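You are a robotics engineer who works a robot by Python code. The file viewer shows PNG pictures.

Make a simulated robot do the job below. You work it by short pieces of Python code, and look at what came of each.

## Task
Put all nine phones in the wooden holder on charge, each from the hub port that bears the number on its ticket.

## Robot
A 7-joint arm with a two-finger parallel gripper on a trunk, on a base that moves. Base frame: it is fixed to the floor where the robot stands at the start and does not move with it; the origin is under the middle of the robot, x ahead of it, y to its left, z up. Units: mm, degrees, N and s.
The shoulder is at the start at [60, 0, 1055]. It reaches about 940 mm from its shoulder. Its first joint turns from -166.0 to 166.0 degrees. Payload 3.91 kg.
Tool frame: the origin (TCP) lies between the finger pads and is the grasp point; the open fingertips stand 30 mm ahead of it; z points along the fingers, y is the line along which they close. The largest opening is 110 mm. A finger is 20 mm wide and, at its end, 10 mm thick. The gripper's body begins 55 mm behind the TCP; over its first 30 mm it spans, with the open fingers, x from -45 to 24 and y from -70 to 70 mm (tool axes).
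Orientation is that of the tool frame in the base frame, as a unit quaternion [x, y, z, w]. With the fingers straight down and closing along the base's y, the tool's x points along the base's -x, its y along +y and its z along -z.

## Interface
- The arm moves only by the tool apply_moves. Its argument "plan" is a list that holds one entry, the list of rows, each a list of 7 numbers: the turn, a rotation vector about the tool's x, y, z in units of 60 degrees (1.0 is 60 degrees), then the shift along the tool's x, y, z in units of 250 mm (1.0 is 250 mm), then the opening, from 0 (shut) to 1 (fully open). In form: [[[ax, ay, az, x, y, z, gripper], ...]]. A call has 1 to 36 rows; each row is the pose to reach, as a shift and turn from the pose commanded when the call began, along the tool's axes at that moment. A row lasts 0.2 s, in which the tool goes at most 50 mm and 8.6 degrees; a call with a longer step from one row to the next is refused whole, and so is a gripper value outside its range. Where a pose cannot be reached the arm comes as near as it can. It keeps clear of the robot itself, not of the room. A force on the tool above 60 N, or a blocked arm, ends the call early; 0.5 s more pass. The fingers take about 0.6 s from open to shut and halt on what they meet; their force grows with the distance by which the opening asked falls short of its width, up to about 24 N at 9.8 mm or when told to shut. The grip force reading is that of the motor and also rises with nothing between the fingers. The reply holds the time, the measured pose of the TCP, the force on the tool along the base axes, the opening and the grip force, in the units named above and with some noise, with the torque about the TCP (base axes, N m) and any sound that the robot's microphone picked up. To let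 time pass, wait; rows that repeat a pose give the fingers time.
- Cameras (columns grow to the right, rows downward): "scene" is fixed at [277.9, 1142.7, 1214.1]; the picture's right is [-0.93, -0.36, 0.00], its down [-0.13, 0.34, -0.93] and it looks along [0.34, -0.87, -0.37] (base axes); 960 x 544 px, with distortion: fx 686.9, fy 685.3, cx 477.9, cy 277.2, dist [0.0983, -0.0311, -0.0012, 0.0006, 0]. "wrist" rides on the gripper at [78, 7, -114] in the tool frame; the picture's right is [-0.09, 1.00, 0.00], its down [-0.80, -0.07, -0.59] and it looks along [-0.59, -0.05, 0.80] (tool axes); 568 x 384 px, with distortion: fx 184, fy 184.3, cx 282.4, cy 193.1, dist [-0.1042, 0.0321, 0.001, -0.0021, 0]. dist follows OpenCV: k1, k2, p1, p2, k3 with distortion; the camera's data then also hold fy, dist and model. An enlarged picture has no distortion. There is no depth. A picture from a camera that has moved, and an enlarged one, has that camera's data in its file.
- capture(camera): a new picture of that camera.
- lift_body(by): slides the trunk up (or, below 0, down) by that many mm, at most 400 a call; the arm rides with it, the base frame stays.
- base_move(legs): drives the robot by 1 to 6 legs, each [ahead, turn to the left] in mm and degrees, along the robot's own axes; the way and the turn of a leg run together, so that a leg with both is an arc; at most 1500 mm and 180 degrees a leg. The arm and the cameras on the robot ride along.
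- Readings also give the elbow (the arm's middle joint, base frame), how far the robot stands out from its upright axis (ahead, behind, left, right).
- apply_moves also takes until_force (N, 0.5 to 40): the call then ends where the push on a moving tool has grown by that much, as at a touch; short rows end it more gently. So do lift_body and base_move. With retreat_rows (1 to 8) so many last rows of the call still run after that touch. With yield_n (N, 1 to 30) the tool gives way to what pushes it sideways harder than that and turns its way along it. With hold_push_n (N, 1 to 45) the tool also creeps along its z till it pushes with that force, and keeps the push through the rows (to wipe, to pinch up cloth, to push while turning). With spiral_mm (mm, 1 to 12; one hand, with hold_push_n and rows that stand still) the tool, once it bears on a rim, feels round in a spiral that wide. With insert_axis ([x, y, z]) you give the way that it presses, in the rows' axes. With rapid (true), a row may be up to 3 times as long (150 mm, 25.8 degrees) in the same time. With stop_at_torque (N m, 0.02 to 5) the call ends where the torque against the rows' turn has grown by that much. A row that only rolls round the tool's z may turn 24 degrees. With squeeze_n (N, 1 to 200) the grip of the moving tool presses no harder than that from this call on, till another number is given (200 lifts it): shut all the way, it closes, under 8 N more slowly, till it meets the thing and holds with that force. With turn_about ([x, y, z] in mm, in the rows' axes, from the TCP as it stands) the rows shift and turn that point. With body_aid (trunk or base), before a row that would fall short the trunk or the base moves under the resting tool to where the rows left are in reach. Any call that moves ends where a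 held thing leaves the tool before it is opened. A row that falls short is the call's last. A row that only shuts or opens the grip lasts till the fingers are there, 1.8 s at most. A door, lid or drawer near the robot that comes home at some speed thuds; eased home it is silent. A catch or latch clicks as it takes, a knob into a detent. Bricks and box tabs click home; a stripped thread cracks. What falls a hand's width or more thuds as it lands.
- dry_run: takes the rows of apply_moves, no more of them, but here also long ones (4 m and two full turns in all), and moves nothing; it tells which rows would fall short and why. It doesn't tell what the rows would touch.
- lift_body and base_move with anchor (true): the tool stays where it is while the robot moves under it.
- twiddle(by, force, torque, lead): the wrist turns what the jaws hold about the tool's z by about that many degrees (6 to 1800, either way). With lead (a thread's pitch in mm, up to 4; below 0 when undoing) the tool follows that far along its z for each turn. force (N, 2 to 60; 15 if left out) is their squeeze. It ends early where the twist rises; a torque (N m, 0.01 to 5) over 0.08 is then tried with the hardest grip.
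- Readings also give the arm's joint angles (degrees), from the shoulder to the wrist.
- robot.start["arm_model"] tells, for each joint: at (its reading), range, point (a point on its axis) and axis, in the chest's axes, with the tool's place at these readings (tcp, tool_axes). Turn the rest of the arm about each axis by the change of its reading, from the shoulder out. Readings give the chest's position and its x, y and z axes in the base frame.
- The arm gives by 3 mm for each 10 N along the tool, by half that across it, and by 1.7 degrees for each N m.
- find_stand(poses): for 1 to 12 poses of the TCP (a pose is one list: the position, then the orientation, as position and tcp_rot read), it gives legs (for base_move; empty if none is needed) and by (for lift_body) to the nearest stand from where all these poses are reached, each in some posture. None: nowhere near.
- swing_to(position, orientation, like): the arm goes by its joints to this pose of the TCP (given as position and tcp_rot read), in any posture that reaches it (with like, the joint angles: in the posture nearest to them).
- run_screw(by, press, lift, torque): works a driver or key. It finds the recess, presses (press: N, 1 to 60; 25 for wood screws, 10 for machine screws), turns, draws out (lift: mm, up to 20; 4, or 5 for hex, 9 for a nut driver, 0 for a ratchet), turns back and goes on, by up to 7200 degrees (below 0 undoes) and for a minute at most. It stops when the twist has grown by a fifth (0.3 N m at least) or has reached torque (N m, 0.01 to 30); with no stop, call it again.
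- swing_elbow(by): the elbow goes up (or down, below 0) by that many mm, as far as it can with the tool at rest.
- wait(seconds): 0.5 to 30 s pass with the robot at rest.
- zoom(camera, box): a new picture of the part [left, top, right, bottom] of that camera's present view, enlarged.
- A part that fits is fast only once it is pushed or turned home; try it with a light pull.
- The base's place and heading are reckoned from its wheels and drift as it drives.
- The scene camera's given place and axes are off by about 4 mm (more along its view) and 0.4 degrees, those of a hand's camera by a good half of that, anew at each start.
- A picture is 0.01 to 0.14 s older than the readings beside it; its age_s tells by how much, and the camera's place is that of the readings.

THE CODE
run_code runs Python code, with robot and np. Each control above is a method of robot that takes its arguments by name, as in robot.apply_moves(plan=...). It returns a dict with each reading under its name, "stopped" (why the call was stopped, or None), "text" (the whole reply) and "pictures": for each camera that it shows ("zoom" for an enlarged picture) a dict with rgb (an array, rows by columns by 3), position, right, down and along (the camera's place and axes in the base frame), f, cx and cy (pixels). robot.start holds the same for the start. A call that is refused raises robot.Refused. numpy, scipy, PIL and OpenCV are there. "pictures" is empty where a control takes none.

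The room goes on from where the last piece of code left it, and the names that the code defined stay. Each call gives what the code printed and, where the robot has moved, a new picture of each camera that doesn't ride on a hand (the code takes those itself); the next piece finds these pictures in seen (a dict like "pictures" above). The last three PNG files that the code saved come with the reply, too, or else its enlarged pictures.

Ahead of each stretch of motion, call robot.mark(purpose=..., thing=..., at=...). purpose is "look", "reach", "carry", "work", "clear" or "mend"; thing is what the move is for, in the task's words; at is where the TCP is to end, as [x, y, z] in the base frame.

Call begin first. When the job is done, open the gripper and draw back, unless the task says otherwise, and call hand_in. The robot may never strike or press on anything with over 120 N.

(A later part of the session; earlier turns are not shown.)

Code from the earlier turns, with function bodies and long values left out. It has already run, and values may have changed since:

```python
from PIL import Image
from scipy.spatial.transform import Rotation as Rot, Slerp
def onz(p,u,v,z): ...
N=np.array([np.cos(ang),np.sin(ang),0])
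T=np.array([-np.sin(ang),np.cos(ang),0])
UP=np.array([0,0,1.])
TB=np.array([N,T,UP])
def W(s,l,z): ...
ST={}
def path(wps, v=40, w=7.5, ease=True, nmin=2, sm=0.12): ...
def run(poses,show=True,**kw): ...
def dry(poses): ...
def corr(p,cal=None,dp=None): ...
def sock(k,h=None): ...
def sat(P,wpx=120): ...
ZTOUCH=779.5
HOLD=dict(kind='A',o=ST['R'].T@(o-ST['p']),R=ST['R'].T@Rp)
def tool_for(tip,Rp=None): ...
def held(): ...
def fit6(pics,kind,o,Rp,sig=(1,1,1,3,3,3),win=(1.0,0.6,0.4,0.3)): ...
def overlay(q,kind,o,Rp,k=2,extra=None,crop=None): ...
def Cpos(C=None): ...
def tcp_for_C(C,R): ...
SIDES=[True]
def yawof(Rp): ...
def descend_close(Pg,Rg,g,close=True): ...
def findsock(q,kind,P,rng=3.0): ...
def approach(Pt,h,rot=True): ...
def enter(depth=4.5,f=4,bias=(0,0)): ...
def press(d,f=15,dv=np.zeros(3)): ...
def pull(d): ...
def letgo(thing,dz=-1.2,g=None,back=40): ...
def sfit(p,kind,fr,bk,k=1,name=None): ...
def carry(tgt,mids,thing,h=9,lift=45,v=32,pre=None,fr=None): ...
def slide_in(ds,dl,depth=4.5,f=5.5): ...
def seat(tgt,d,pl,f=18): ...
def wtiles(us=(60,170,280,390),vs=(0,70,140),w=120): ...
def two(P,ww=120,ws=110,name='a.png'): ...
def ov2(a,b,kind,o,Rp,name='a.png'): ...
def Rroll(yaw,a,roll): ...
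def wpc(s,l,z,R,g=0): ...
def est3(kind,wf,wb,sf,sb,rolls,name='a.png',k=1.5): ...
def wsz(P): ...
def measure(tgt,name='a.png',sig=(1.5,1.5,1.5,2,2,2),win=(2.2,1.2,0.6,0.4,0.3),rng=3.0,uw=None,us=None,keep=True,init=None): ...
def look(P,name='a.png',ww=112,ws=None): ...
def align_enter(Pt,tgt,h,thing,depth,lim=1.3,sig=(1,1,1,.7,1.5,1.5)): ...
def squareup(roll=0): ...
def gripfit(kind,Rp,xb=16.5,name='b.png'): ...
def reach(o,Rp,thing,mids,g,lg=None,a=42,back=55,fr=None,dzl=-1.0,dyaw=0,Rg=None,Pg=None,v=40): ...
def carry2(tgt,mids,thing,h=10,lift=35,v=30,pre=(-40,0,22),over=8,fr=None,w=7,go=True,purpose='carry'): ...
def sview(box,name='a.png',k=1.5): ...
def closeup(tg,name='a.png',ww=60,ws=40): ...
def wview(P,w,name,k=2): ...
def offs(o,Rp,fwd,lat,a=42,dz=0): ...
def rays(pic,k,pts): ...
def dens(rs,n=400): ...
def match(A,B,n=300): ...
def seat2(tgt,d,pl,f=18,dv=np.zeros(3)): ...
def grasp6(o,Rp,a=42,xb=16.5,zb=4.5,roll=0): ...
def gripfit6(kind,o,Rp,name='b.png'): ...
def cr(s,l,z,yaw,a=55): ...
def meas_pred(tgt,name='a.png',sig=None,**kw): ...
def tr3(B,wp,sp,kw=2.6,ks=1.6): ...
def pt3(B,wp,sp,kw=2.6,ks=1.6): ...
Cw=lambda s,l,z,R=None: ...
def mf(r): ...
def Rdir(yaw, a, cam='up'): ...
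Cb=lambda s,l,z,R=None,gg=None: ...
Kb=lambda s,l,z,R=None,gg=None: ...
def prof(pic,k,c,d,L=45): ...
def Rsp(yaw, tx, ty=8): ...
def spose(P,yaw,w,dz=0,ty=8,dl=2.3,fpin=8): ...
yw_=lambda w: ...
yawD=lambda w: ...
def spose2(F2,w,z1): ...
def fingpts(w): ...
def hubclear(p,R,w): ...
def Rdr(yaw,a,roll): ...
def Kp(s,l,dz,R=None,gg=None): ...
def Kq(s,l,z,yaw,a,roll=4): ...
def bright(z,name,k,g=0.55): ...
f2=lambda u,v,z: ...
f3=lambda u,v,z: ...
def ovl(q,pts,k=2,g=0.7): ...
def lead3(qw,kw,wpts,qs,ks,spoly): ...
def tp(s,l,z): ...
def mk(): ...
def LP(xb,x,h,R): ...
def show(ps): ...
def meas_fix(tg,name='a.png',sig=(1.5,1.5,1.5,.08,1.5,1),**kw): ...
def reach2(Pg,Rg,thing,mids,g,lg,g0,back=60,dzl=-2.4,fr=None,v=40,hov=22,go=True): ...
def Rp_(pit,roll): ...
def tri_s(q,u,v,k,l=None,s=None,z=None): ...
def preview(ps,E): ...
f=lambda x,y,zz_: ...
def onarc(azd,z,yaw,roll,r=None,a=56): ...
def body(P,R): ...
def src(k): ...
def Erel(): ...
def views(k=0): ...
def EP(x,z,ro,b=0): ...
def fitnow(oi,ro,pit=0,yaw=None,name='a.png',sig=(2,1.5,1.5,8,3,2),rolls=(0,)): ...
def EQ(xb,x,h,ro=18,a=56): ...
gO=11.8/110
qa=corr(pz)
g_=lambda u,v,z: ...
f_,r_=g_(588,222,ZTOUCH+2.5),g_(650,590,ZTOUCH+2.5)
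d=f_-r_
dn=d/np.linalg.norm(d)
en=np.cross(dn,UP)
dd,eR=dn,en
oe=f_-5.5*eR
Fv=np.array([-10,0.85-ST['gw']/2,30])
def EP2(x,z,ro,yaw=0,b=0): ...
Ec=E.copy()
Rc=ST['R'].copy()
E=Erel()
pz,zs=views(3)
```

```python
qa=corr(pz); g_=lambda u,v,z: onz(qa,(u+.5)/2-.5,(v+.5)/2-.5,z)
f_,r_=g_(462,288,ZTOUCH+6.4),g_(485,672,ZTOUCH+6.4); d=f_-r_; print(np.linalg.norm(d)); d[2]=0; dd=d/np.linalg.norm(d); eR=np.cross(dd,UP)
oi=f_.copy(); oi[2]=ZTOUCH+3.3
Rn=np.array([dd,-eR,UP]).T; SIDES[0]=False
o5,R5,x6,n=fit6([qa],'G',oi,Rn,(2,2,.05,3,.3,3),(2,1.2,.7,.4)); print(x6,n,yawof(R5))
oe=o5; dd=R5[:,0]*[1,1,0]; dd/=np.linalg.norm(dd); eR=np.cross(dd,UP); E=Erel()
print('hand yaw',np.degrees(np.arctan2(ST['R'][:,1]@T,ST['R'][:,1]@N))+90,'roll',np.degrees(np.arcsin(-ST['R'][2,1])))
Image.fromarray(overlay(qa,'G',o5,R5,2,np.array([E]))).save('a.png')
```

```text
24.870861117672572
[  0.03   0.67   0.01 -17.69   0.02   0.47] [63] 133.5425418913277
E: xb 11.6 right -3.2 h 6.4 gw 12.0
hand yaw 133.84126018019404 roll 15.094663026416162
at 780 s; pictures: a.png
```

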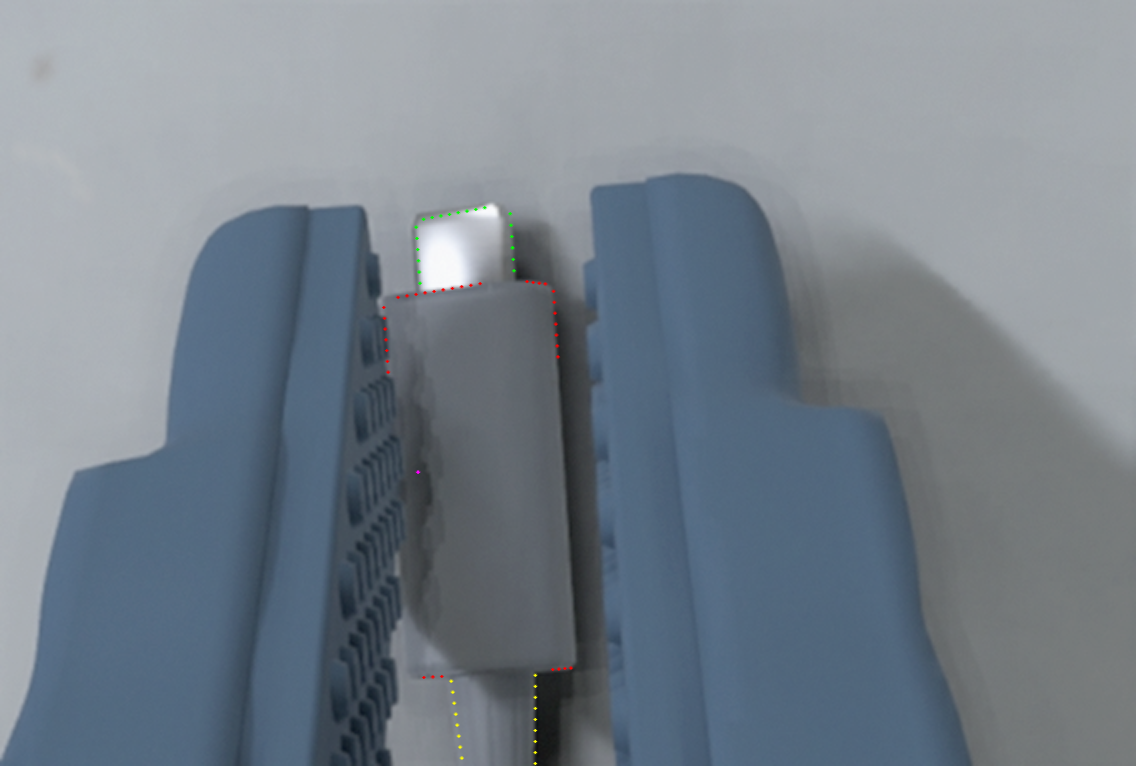

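```python
Ec=E.copy(); Rc=ST['R'].copy()
r=run([EP2(*t) for t in [(0.9,0,0,0,0.8),(1.8,0,0,0,1.8),(2.7,-0.1,0,0,2.8),(3.4,-0.2,0,0,3.6)]],until_force=6); E=Erel()
pz,zs=views(1)
```

```text
stop: None | tcp [646.18 295.27 814.54] | F [0.05 1.53 0.6 ] | gw 12.0 0.0 | q [ 31.  78.  62.  84. 142. -80. -95.] | t 781.2
   > joints allow a turn about the tool's z of: [280.0, -90.0]
E: xb 14.6 right -6.0 h 7.1 gw 12.0
at 781 s; pictures: scene, a.png, b.png
```

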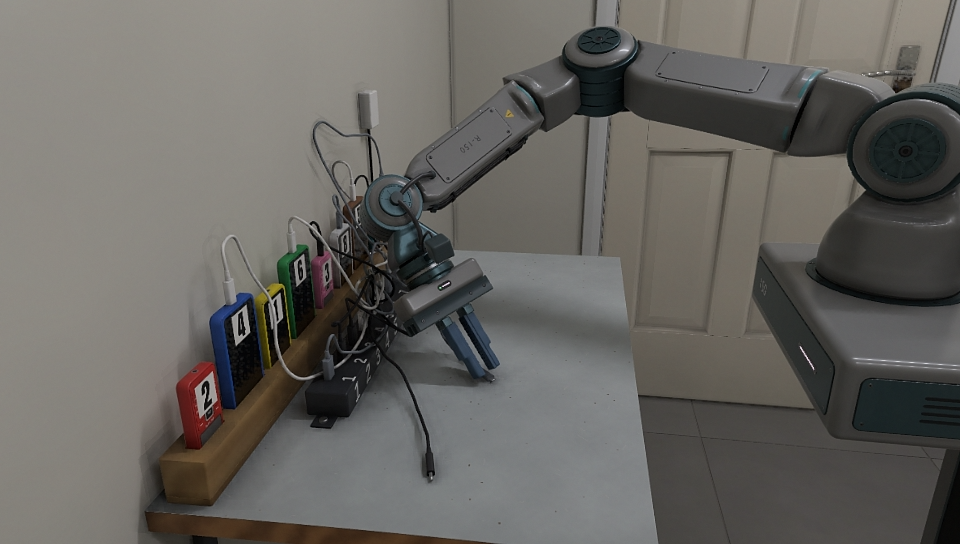

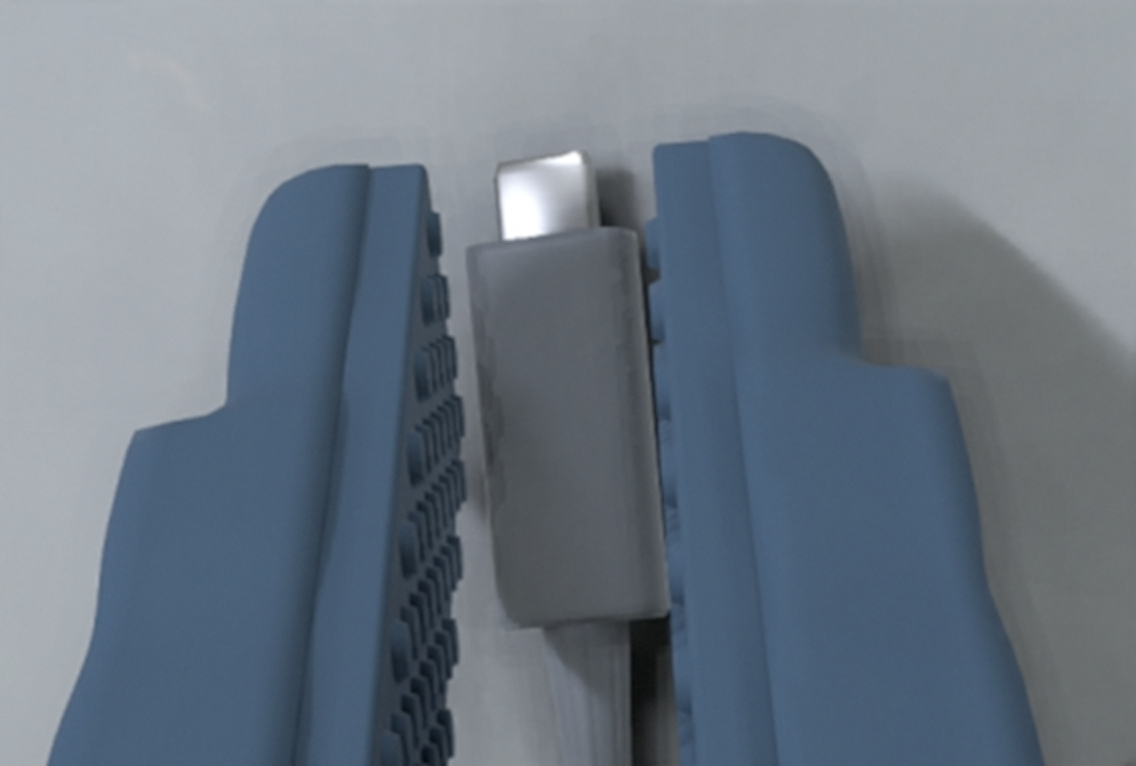

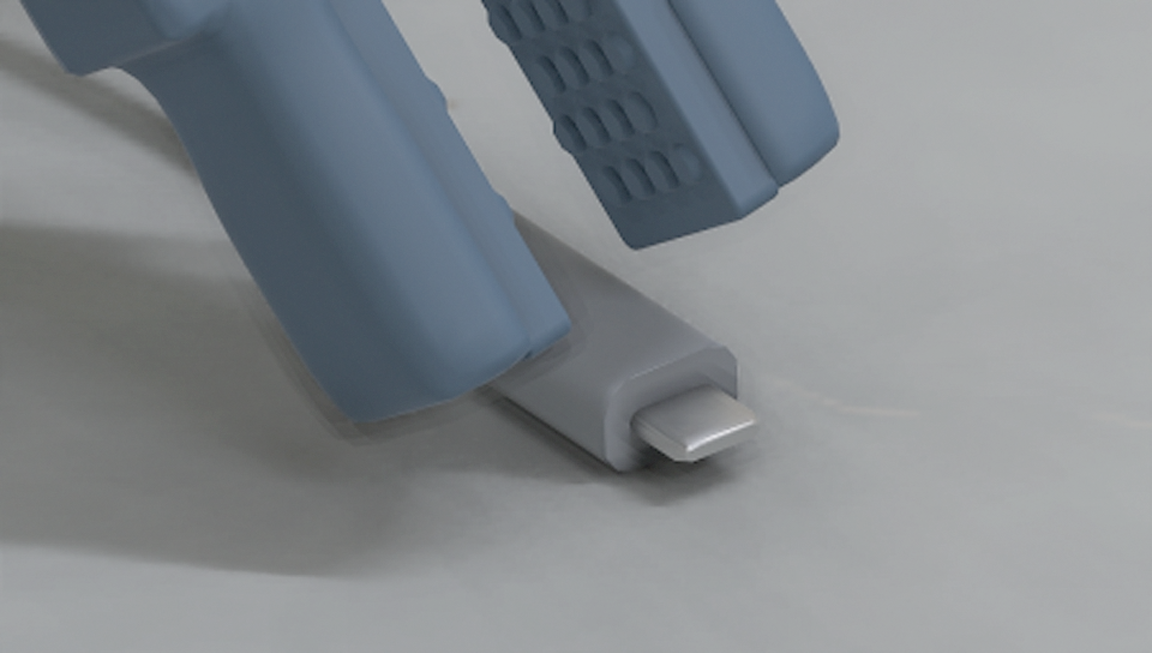

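```python
qa=corr(pz); g_=lambda u,v,z: onz(qa,(u+.5)/2-.5,(v+.5)/2-.5,z)
f_,r_=g_(546,237,ZTOUCH+6.4),g_(575,624,ZTOUCH+6.4); d=f_-r_; d[2]=0; dd=d/np.linalg.norm(d); eR=np.cross(dd,UP)
oi=f_.copy(); oi[2]=ZTOUCH+3.3; SIDES[0]=True
o5,R5,x6,n=fit6([qa],'G',oi,np.array([dd,-eR,UP]).T,(2,2,.05,.2,.3,3),(2,1.2,.7,.4)); print(x6,n,yawof(R5))
oe=o5; dd=R5[:,0]*[1,1,0]; dd/=np.linalg.norm(dd); eR=np.cross(dd,UP); E=Erel()
CM=np.array([-10,0.6,30]); C0=ST['p']+ST['R']@CM; print('C xb',-(C0-oe)@dd,'right',(C0-oe)@eR,'h',C0[2]-ZTOUCH)
R0_=ST['R'].copy(); R3=Rdr(yawof(R5),52,1); sl=Slerp([0,1],Rot.from_matrix([R0_,R3])); C1=oe-18.0*dd; C1[2]=ZTOUCH+1.2
robot.mark(purpose='reach',thing="small plug of the lead from port 1",at=(C1-R3@CM).tolist())
ps=[(C0+(C1-C0)*u-sl(u).as_matrix()@CM,sl(u).as_matrix(),gO) for u in (0.12,0.32,0.55,0.76,0.92,1)]
r=run(ps,until_force=3); print(Cpos()[2]-ZTOUCH)
pz,zs=views(0)
```

```text
[ 0.15  0.59 -0.   -0.01 -0.01  1.02] [92] 135.09086342800293
E: xb 12.1 right -5.0 h 7.1 gw 12.0
C xb 12.22047636704594 right 0.5793091557455636 h 5.590184107233085
stop: None | tcp [645.47 283.81 809.98] | F [ 0.06 -0.63 -0.3 ] | gw 12.1 0.1 | q [  39.   81.   66.   89.  141.  -72. -104.] | t 782.9
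   > joints allow a turn about the tool's z of: [290.0, -80.0]
0.647514968579344
at 783 s; pictures: scene, a.png, b.png
```

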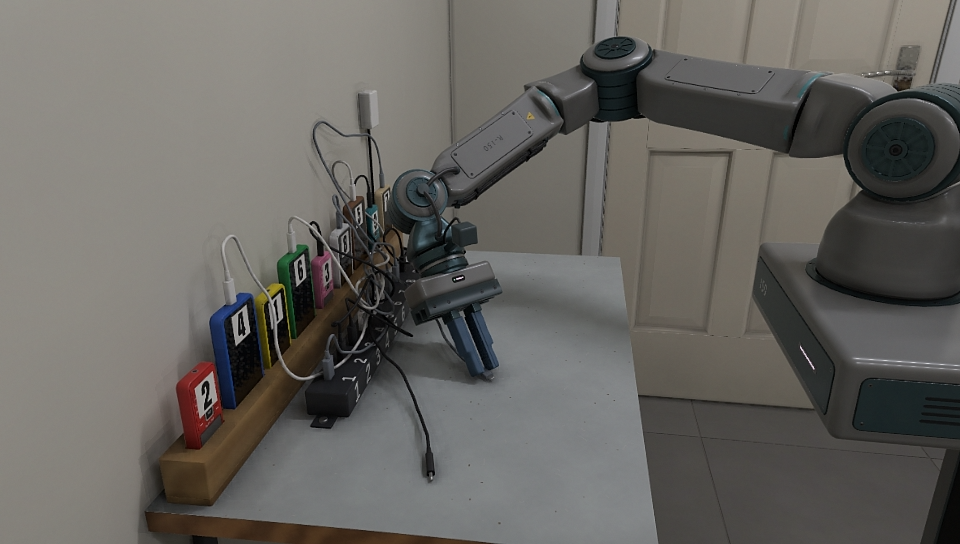

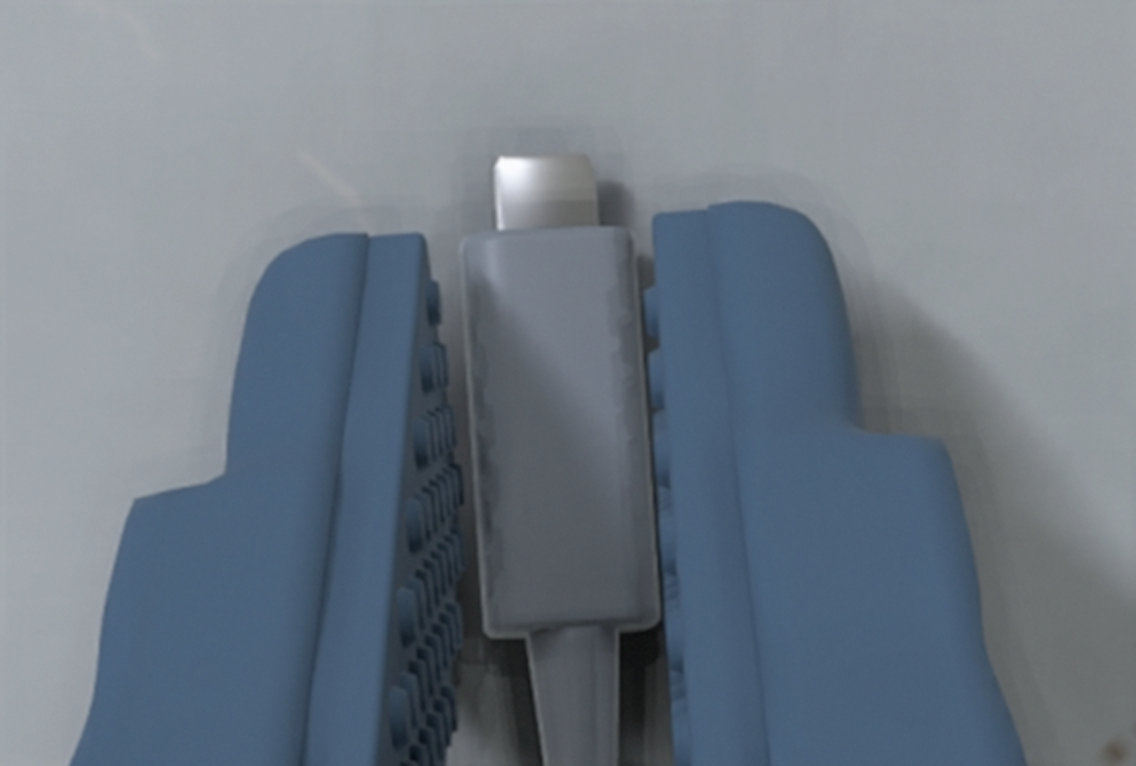

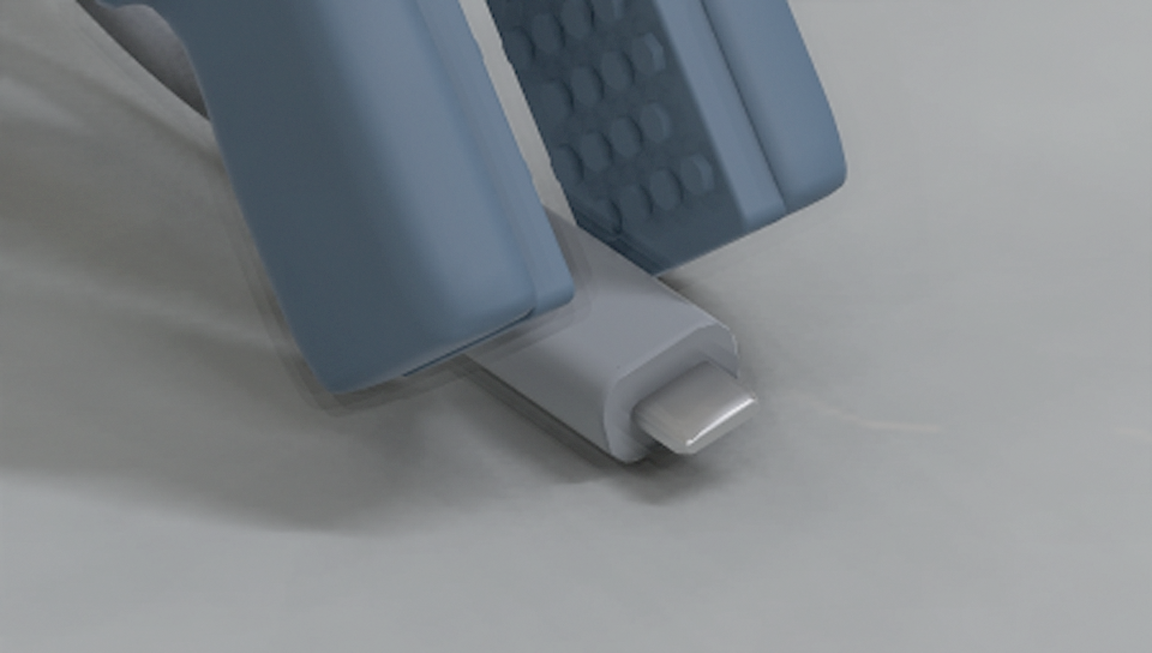

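```python
r=run([(ST['p'],ST['R'],0)]*2)
gripfit('G',R5,xb=16.5)
bright(sat(held()[0]-10*dd+3*UP,40),'a.png',1.2,0.6)
z=sview([270,190,540,420],'c.png',1.7)
```

```text
stop: None | tcp [645.62 284.01 809.59] | F [ 0.16 -0.65  0.1 ] | gw 10.0 23.7 | q [  39.   81.   66.   89.  141.  -72. -104.] | t 783.7
   > mean force: [0.22, -0.11, 0.35]
   > joints allow a turn about the tool's z of: [290.0, -80.0]
grip corr [-0.62 -0.7   0.    0.    0.   -3.03] [62]
[ 4.82  1.21 36.83]
at 784 s; pictures: scene, b.png, a.png, c.png
```

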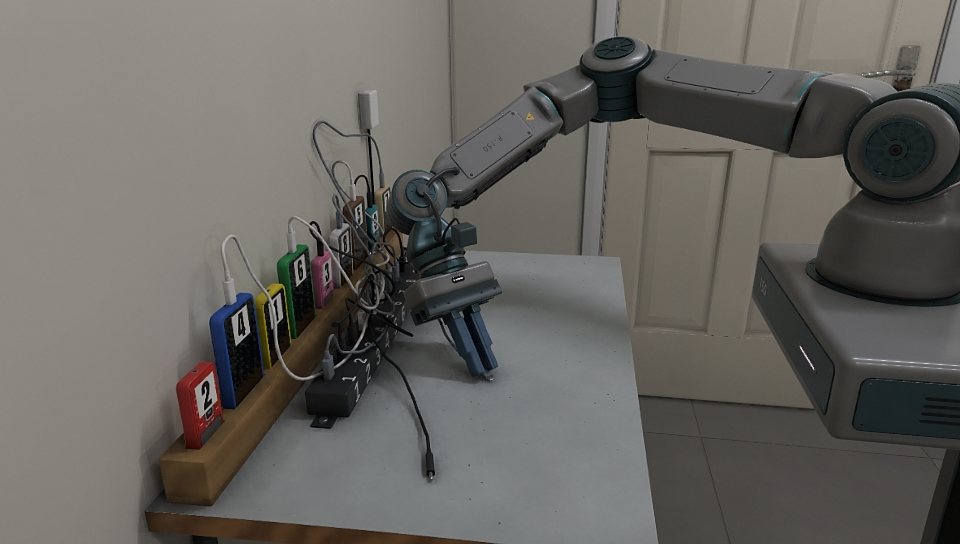

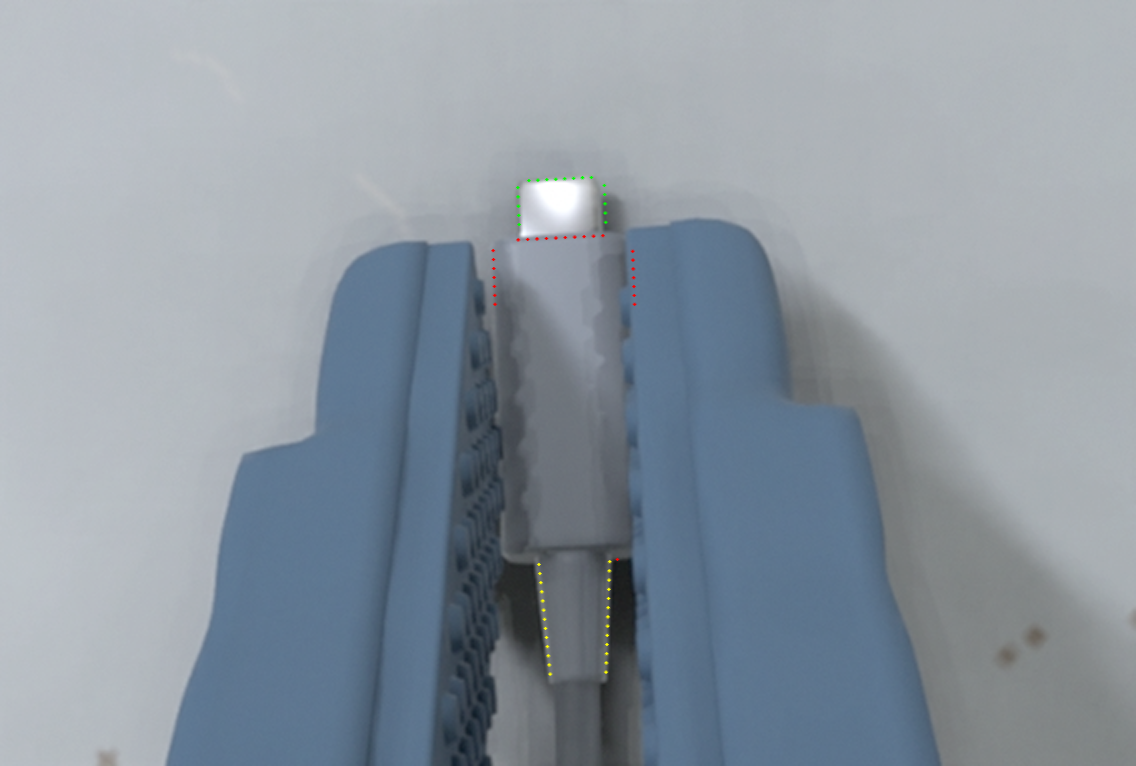

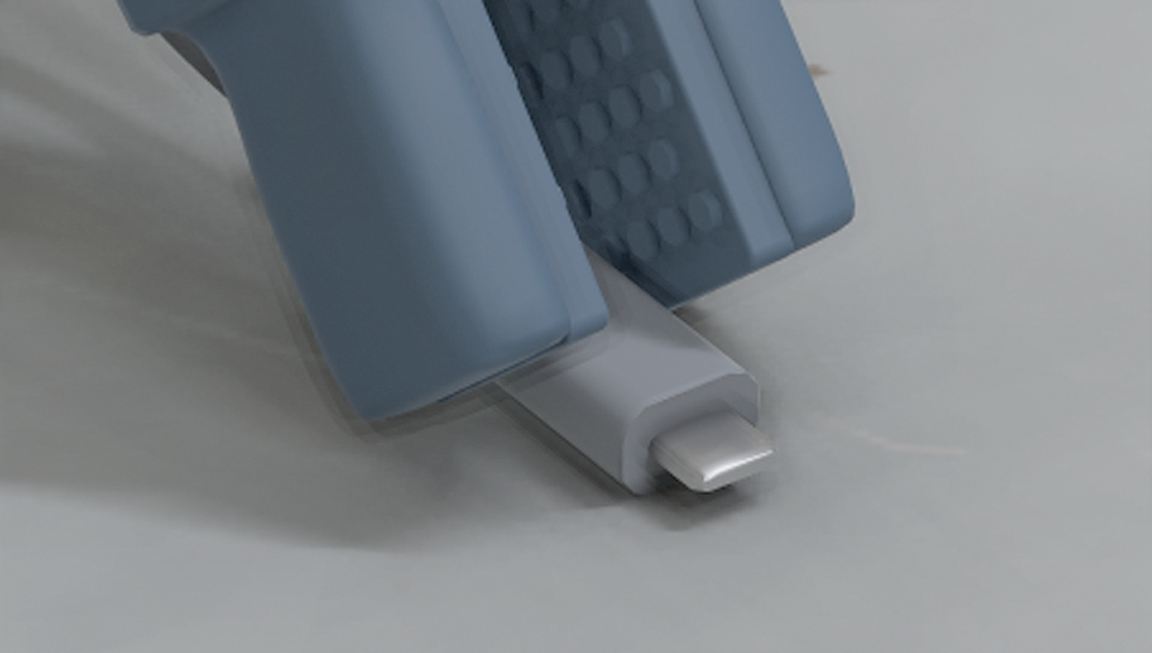

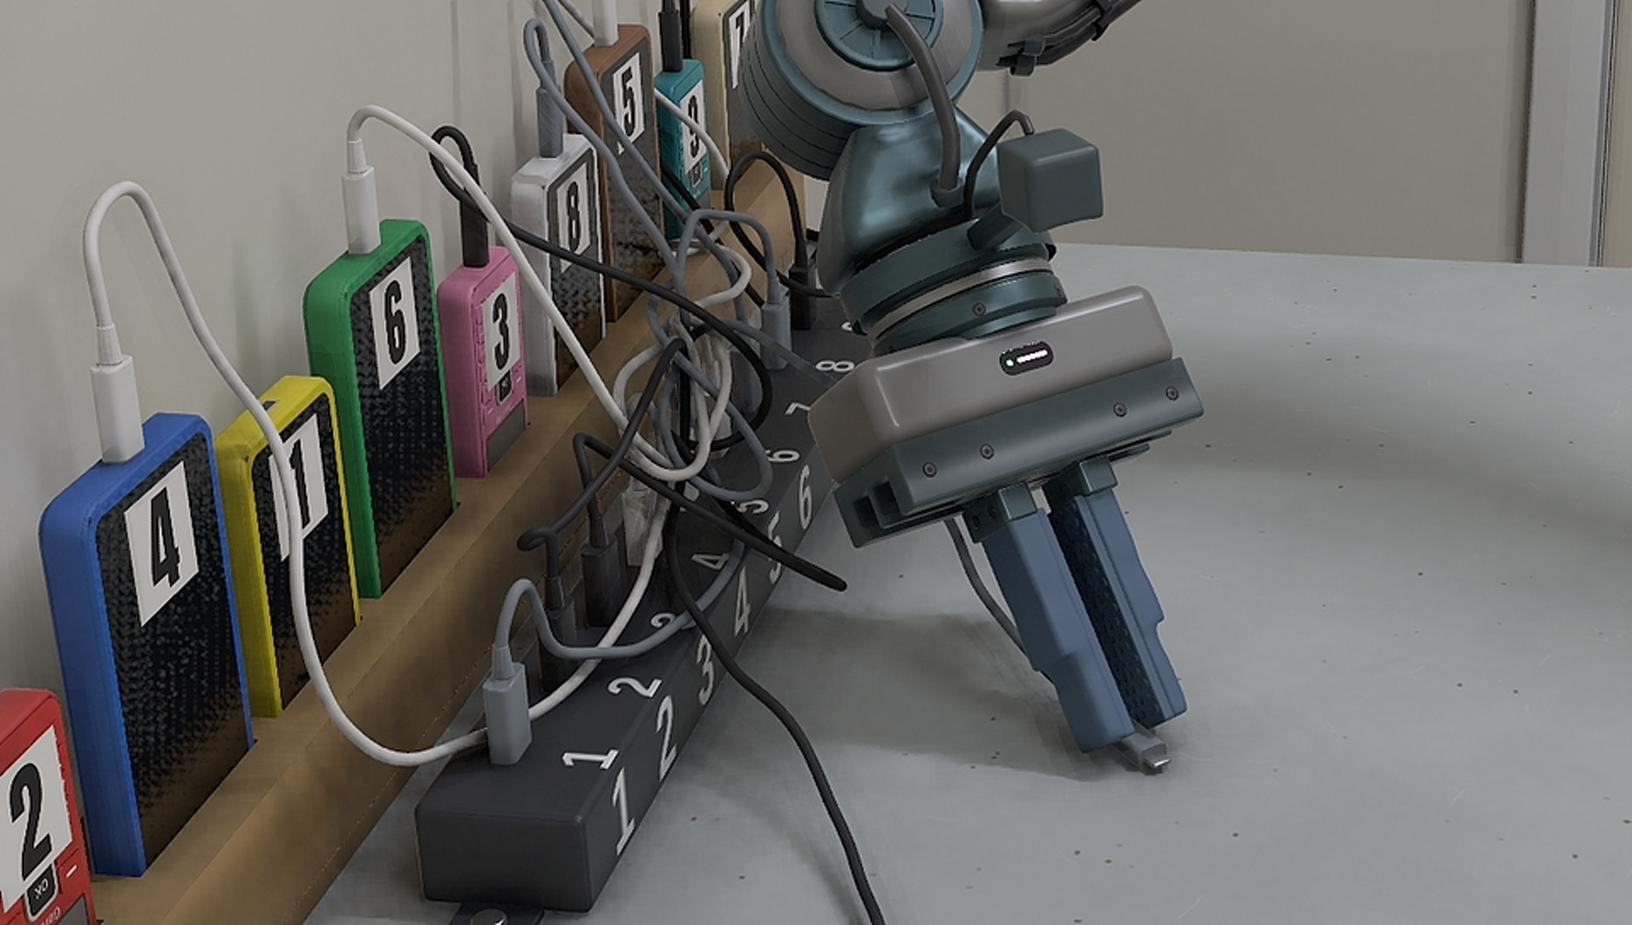

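```python
d=HOLD['R'][:,0].copy(); d[1]=0; d/=np.linalg.norm(d); HOLD['R'][:,0]=d; squareup(); HOLD['o'][1]=0.7; print(HOLD)
t1=sock(1); print(TB@t1); Pi,Ri=tool_for(t1+10*UP); p0,R0_=ST['p'].copy(),ST['R'].copy(); sl=Slerp([0,1],Rot.from_matrix([R0_,Ri]))
ps=path([(p0+35*UP+4*N+8*T,R0_,0),(W(680,335,900),sl(.45).as_matrix(),0),(W(745,365,948),sl(.92).as_matrix(),0),(W(805,364,960),Ri,0)],v=30,w=7.5)
preview(ps,W(800,190,882)); d=dry(ps+[(Pi,Ri,0)])
```

```text
{'kind': 'G', 'o': array([ 4.82,  0.7 , 36.83]), 'R': array([[ 0.79,  0.  ,  0.61],
       [ 0.  , -1.  ,  0.  ],
       [ 0.61,  0.  , -0.79]])}
[872.16 360.89 910.99]
tip [625. 309. 795.] rel [653. 281. 795.] dist 193 tool dir [-0.41  0.2  -0.89] palmR [638. 203. 851.] [611. 230. 880.] palmL [705. 323. 878.] blk [696. 238. 837.] cam [659. 287. 959.]
tip [629. 314. 812.] rel [658. 286. 814.] dist 185 tool dir [-0.52  0.17 -0.84] palmR [641. 209. 870.] [613. 236. 898.] palmL [706. 331. 898.] blk [699. 244. 858.] cam [658. 295. 978.]
tip [635. 320. 825.] rel [664. 293. 829.] dist 178 tool dir [-0.66  0.09 -0.74] palmR [646. 217. 887.] [615. 244. 912.] palmL [704. 342. 916.] blk [704. 254. 878.] cam [651. 307. 992.]
tip [643. 325. 831.] rel [673. 299. 840.] dist 173 tool dir [-0.78 -0.01 -0.63] palmR [651. 225. 899.] [616. 252. 919.] palmL [700. 354. 928.] blk [708. 265. 895.] cam [ 640.  320. 1000.]
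tip [651. 330. 838.] rel [680. 306. 851.] dist 169 tool dir [-0.87 -0.12 -0.48] palmR [656. 234. 911.] [618. 259. 925.] palmL [695. 366. 939.] blk [711. 276. 911.] cam [ 630.  332. 1005.]
tip [659. 334. 845.] rel [688. 313. 863.] dist 167 tool dir [-0.91 -0.24 -0.33] palmR [660. 242. 923.] [620. 267. 932.] palmL [690. 377. 948.] blk [713. 287. 927.] cam [ 619.  343. 1009.]
tip [668. 339. 852.] rel [696. 320. 875.] dist 167 tool dir [-0.91 -0.37 -0.17] palmR [664. 251. 934.] [622. 274. 938.] palmL [685. 388. 957.] blk [714. 298. 942.] cam [ 609.  353. 1010.]
tip [679. 344. 860.] rel [705. 327. 886.] dist 167 tool dir [-0.87 -0.5  -0.01] palmR [670. 259. 945.] [627. 279. 943.] palmL [682. 397. 963.] blk [716. 309. 956.] cam [ 602.  361. 1010.]
tip [692. 347. 868.] rel [715. 333. 897.] dist 167 tool dir [-0.77 -0.62  0.13] palmR [677. 266. 955.] [634. 284. 947.] palmL [681. 406. 968.] blk [720. 318. 969.] cam [ 598.  367. 1007.]
tip [706. 350. 875.] rel [727. 339. 908.] dist 168 tool dir [-0.64 -0.73  0.24] palmR [686. 272. 965.] [642. 288. 951.] palmL [682. 412. 971.] blk [724. 327. 981.] cam [ 597.  372. 1002.]
tip [721. 354. 884.] rel [738. 344. 919.] dist 170 tool dir [-0.48 -0.81  0.33] palmR [694. 278. 974.] [652. 291. 955.] palmL [683. 418. 973.] blk [728. 336. 991.] cam [597. 375. 997.]
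tip [736. 357. 893.] rel [749. 350. 930.] dist 175 tool dir [-0.3  -0.88  0.38] palmR [702. 285. 983.] [662. 295. 958.] palmL [685. 424. 974.] blk [ 731.  345. 1001.] cam [599. 377. 990.]
tip [750. 361. 902.] rel [760. 356. 941.] dist 181 tool dir [-0.12 -0.91  0.4 ] palmR [710. 291. 991.] [672. 298. 962.] palmL [688. 428. 974.] blk [ 734.  353. 1010.] cam [603. 379. 983.]
tip [768. 364. 911.] rel [774. 361. 951.] dist 187 tool dir [ 0.07 -0.93  0.37] palmR [722. 296. 999.] [687. 300. 966.] palmL [697. 431. 973.] blk [ 742.  359. 1017.] cam [613. 378. 976.]
tip [793. 365. 919.] rel [796. 364. 959.] dist 190 tool dir [ 0.24 -0.92  0.3 ] palmR [ 742.  298. 1005.] [710. 300. 970.] palmL [715. 432. 974.] blk [ 758.  363. 1023.] cam [633. 376. 971.]
tip [819. 365. 925.] rel [820. 364. 966.] dist 194 tool dir [ 0.38 -0.9   0.2 ] palmR [ 765.  298. 1010.] [735. 299. 973.] palmL [737. 431. 974.] blk [ 779.  364. 1027.] cam [656. 373. 969.]
tip [831. 365. 928.] rel [831. 365. 969.] dist 197 tool dir [ 0.44 -0.89  0.15] palmR [ 776.  298. 1013.] [746. 298. 975.] palmL [747. 430. 975.] blk [ 789.  364. 1029.] cam [667. 372. 968.]
every row is in reach
at 784 s; pictures: scene
```

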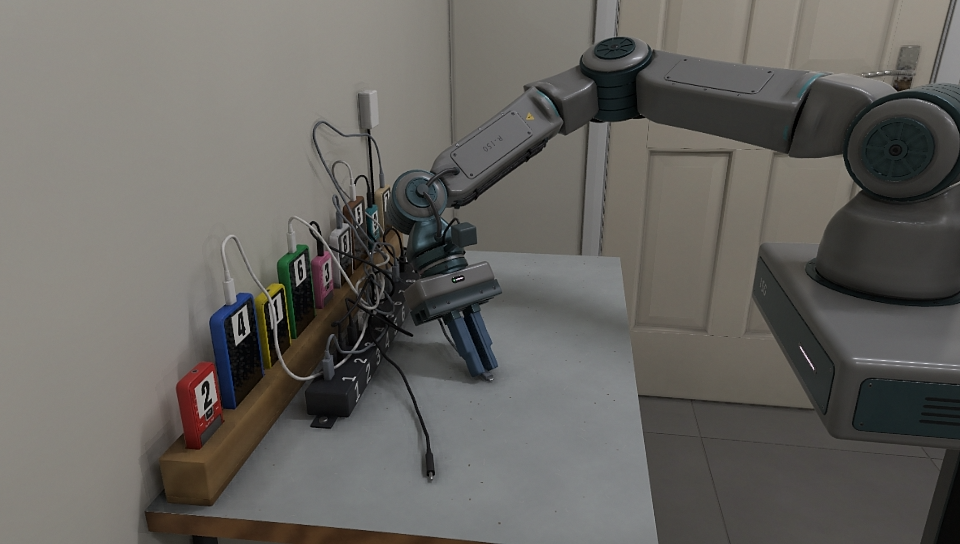

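```python
ps=path([(p0+35*UP+4*N+8*T,R0_,0),(W(680,335,900),sl(.45).as_matrix(),0),(W(742,360,948),sl(.92).as_matrix(),0),(W(785,360,958),Ri,0)],v=30,w=7.5)
robot.mark(purpose='carry',thing="phone 1's plug",at=(Pi-10*UP).tolist())
r=run(ps)
z=sview([220,190,460,400],'a.png',1.7)
bright(ST['w'],'b.png',2,0.8)
```

```text
stop: None | tcp [785.25 359.68 957.59] | F [ 0.57 -0.65  0.  ] | gw 10.0 23.9 | q [ 20.  49.  53. 110.  56. -47. -66.] | t 787.7
   > joints allow a turn about the tool's z of: [300.0, -320.0]
at 788 s; pictures: scene, a.png, b.png
```

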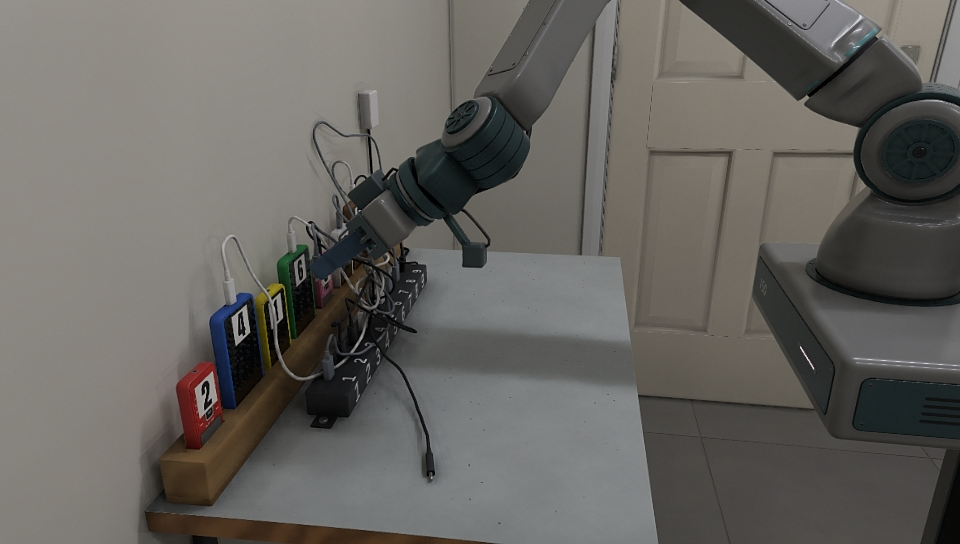

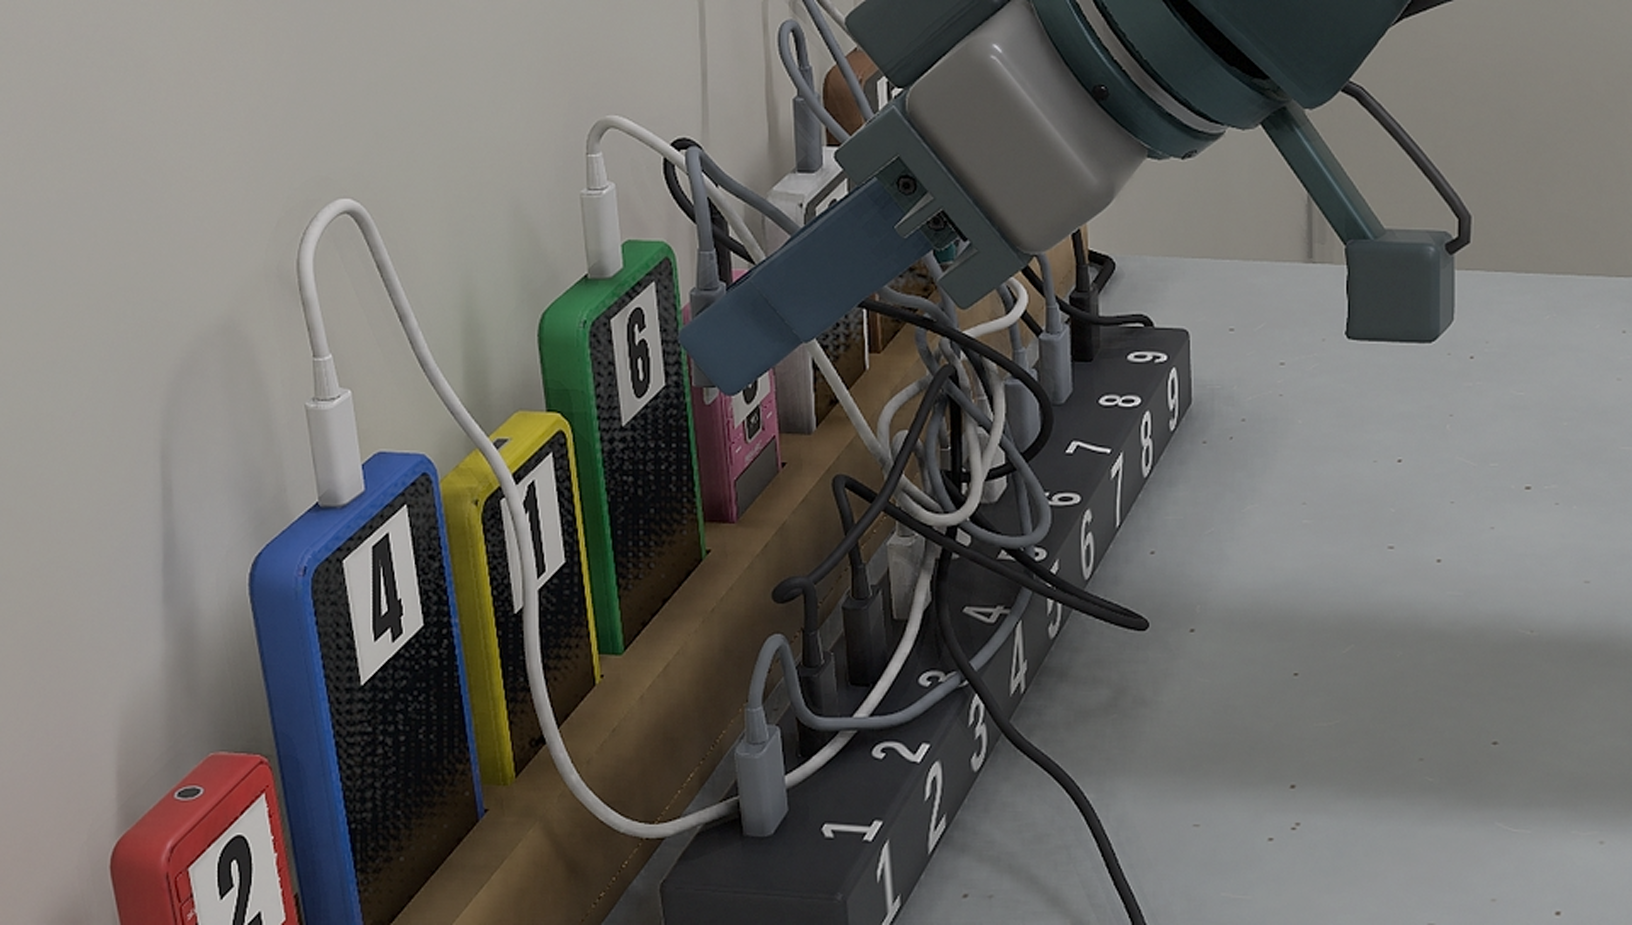

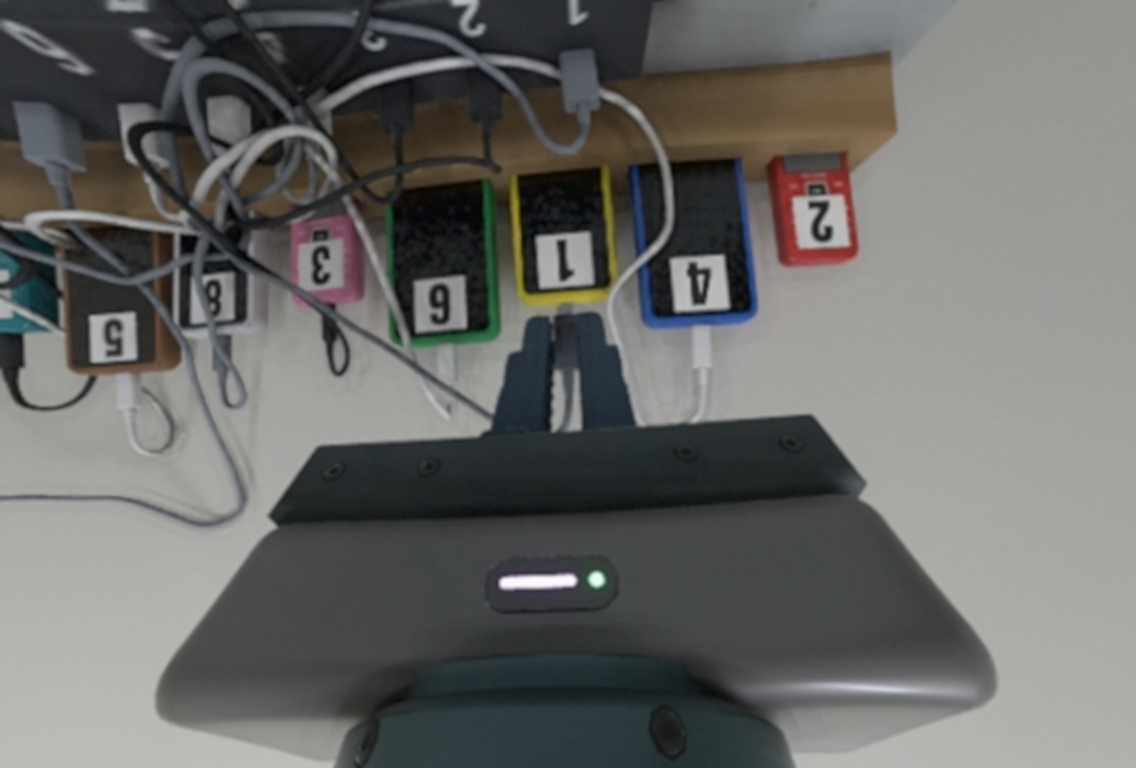

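```python
ps=path([(Pi+4*UP-8*N,Ri,0),(Pi,Ri,0)],v=6,w=7)
r=run(ps,until_force=2.5); print(TB@(ST['p']-Pi))
Pt=measure(t1,'a.png',sig=(1.5,1.5,1.5,.08,1.5,1))
z=sview([220,190,460,400],'b.png',1.7)
```

```text
stop: None | tcp [846.55 360.74 953.46] | F [-0.23  0.77  0.6 ] | gw 10.0 23.6 | q [ 17.  54.  50.  98.  59. -42. -75.] | t 791.1
   > joints allow a turn about the tool's z of: [300.0, -330.0]
[0.53 0.41 0.88]
fit [ 0.1  -0.17 -0.41 -0.    3.2  -1.02] [62, 70] | sock [872.61 360.05 910.63] shift [ 0.46 -0.84 -0.36] cam [ 0.1  -0.09  0.32] scores 9 12
tip-socket [ 0.79  1.51 11.4 ] ang [ 0.91 -3.05  0.33]
at 791 s; pictures: scene, a.png, b.png
```

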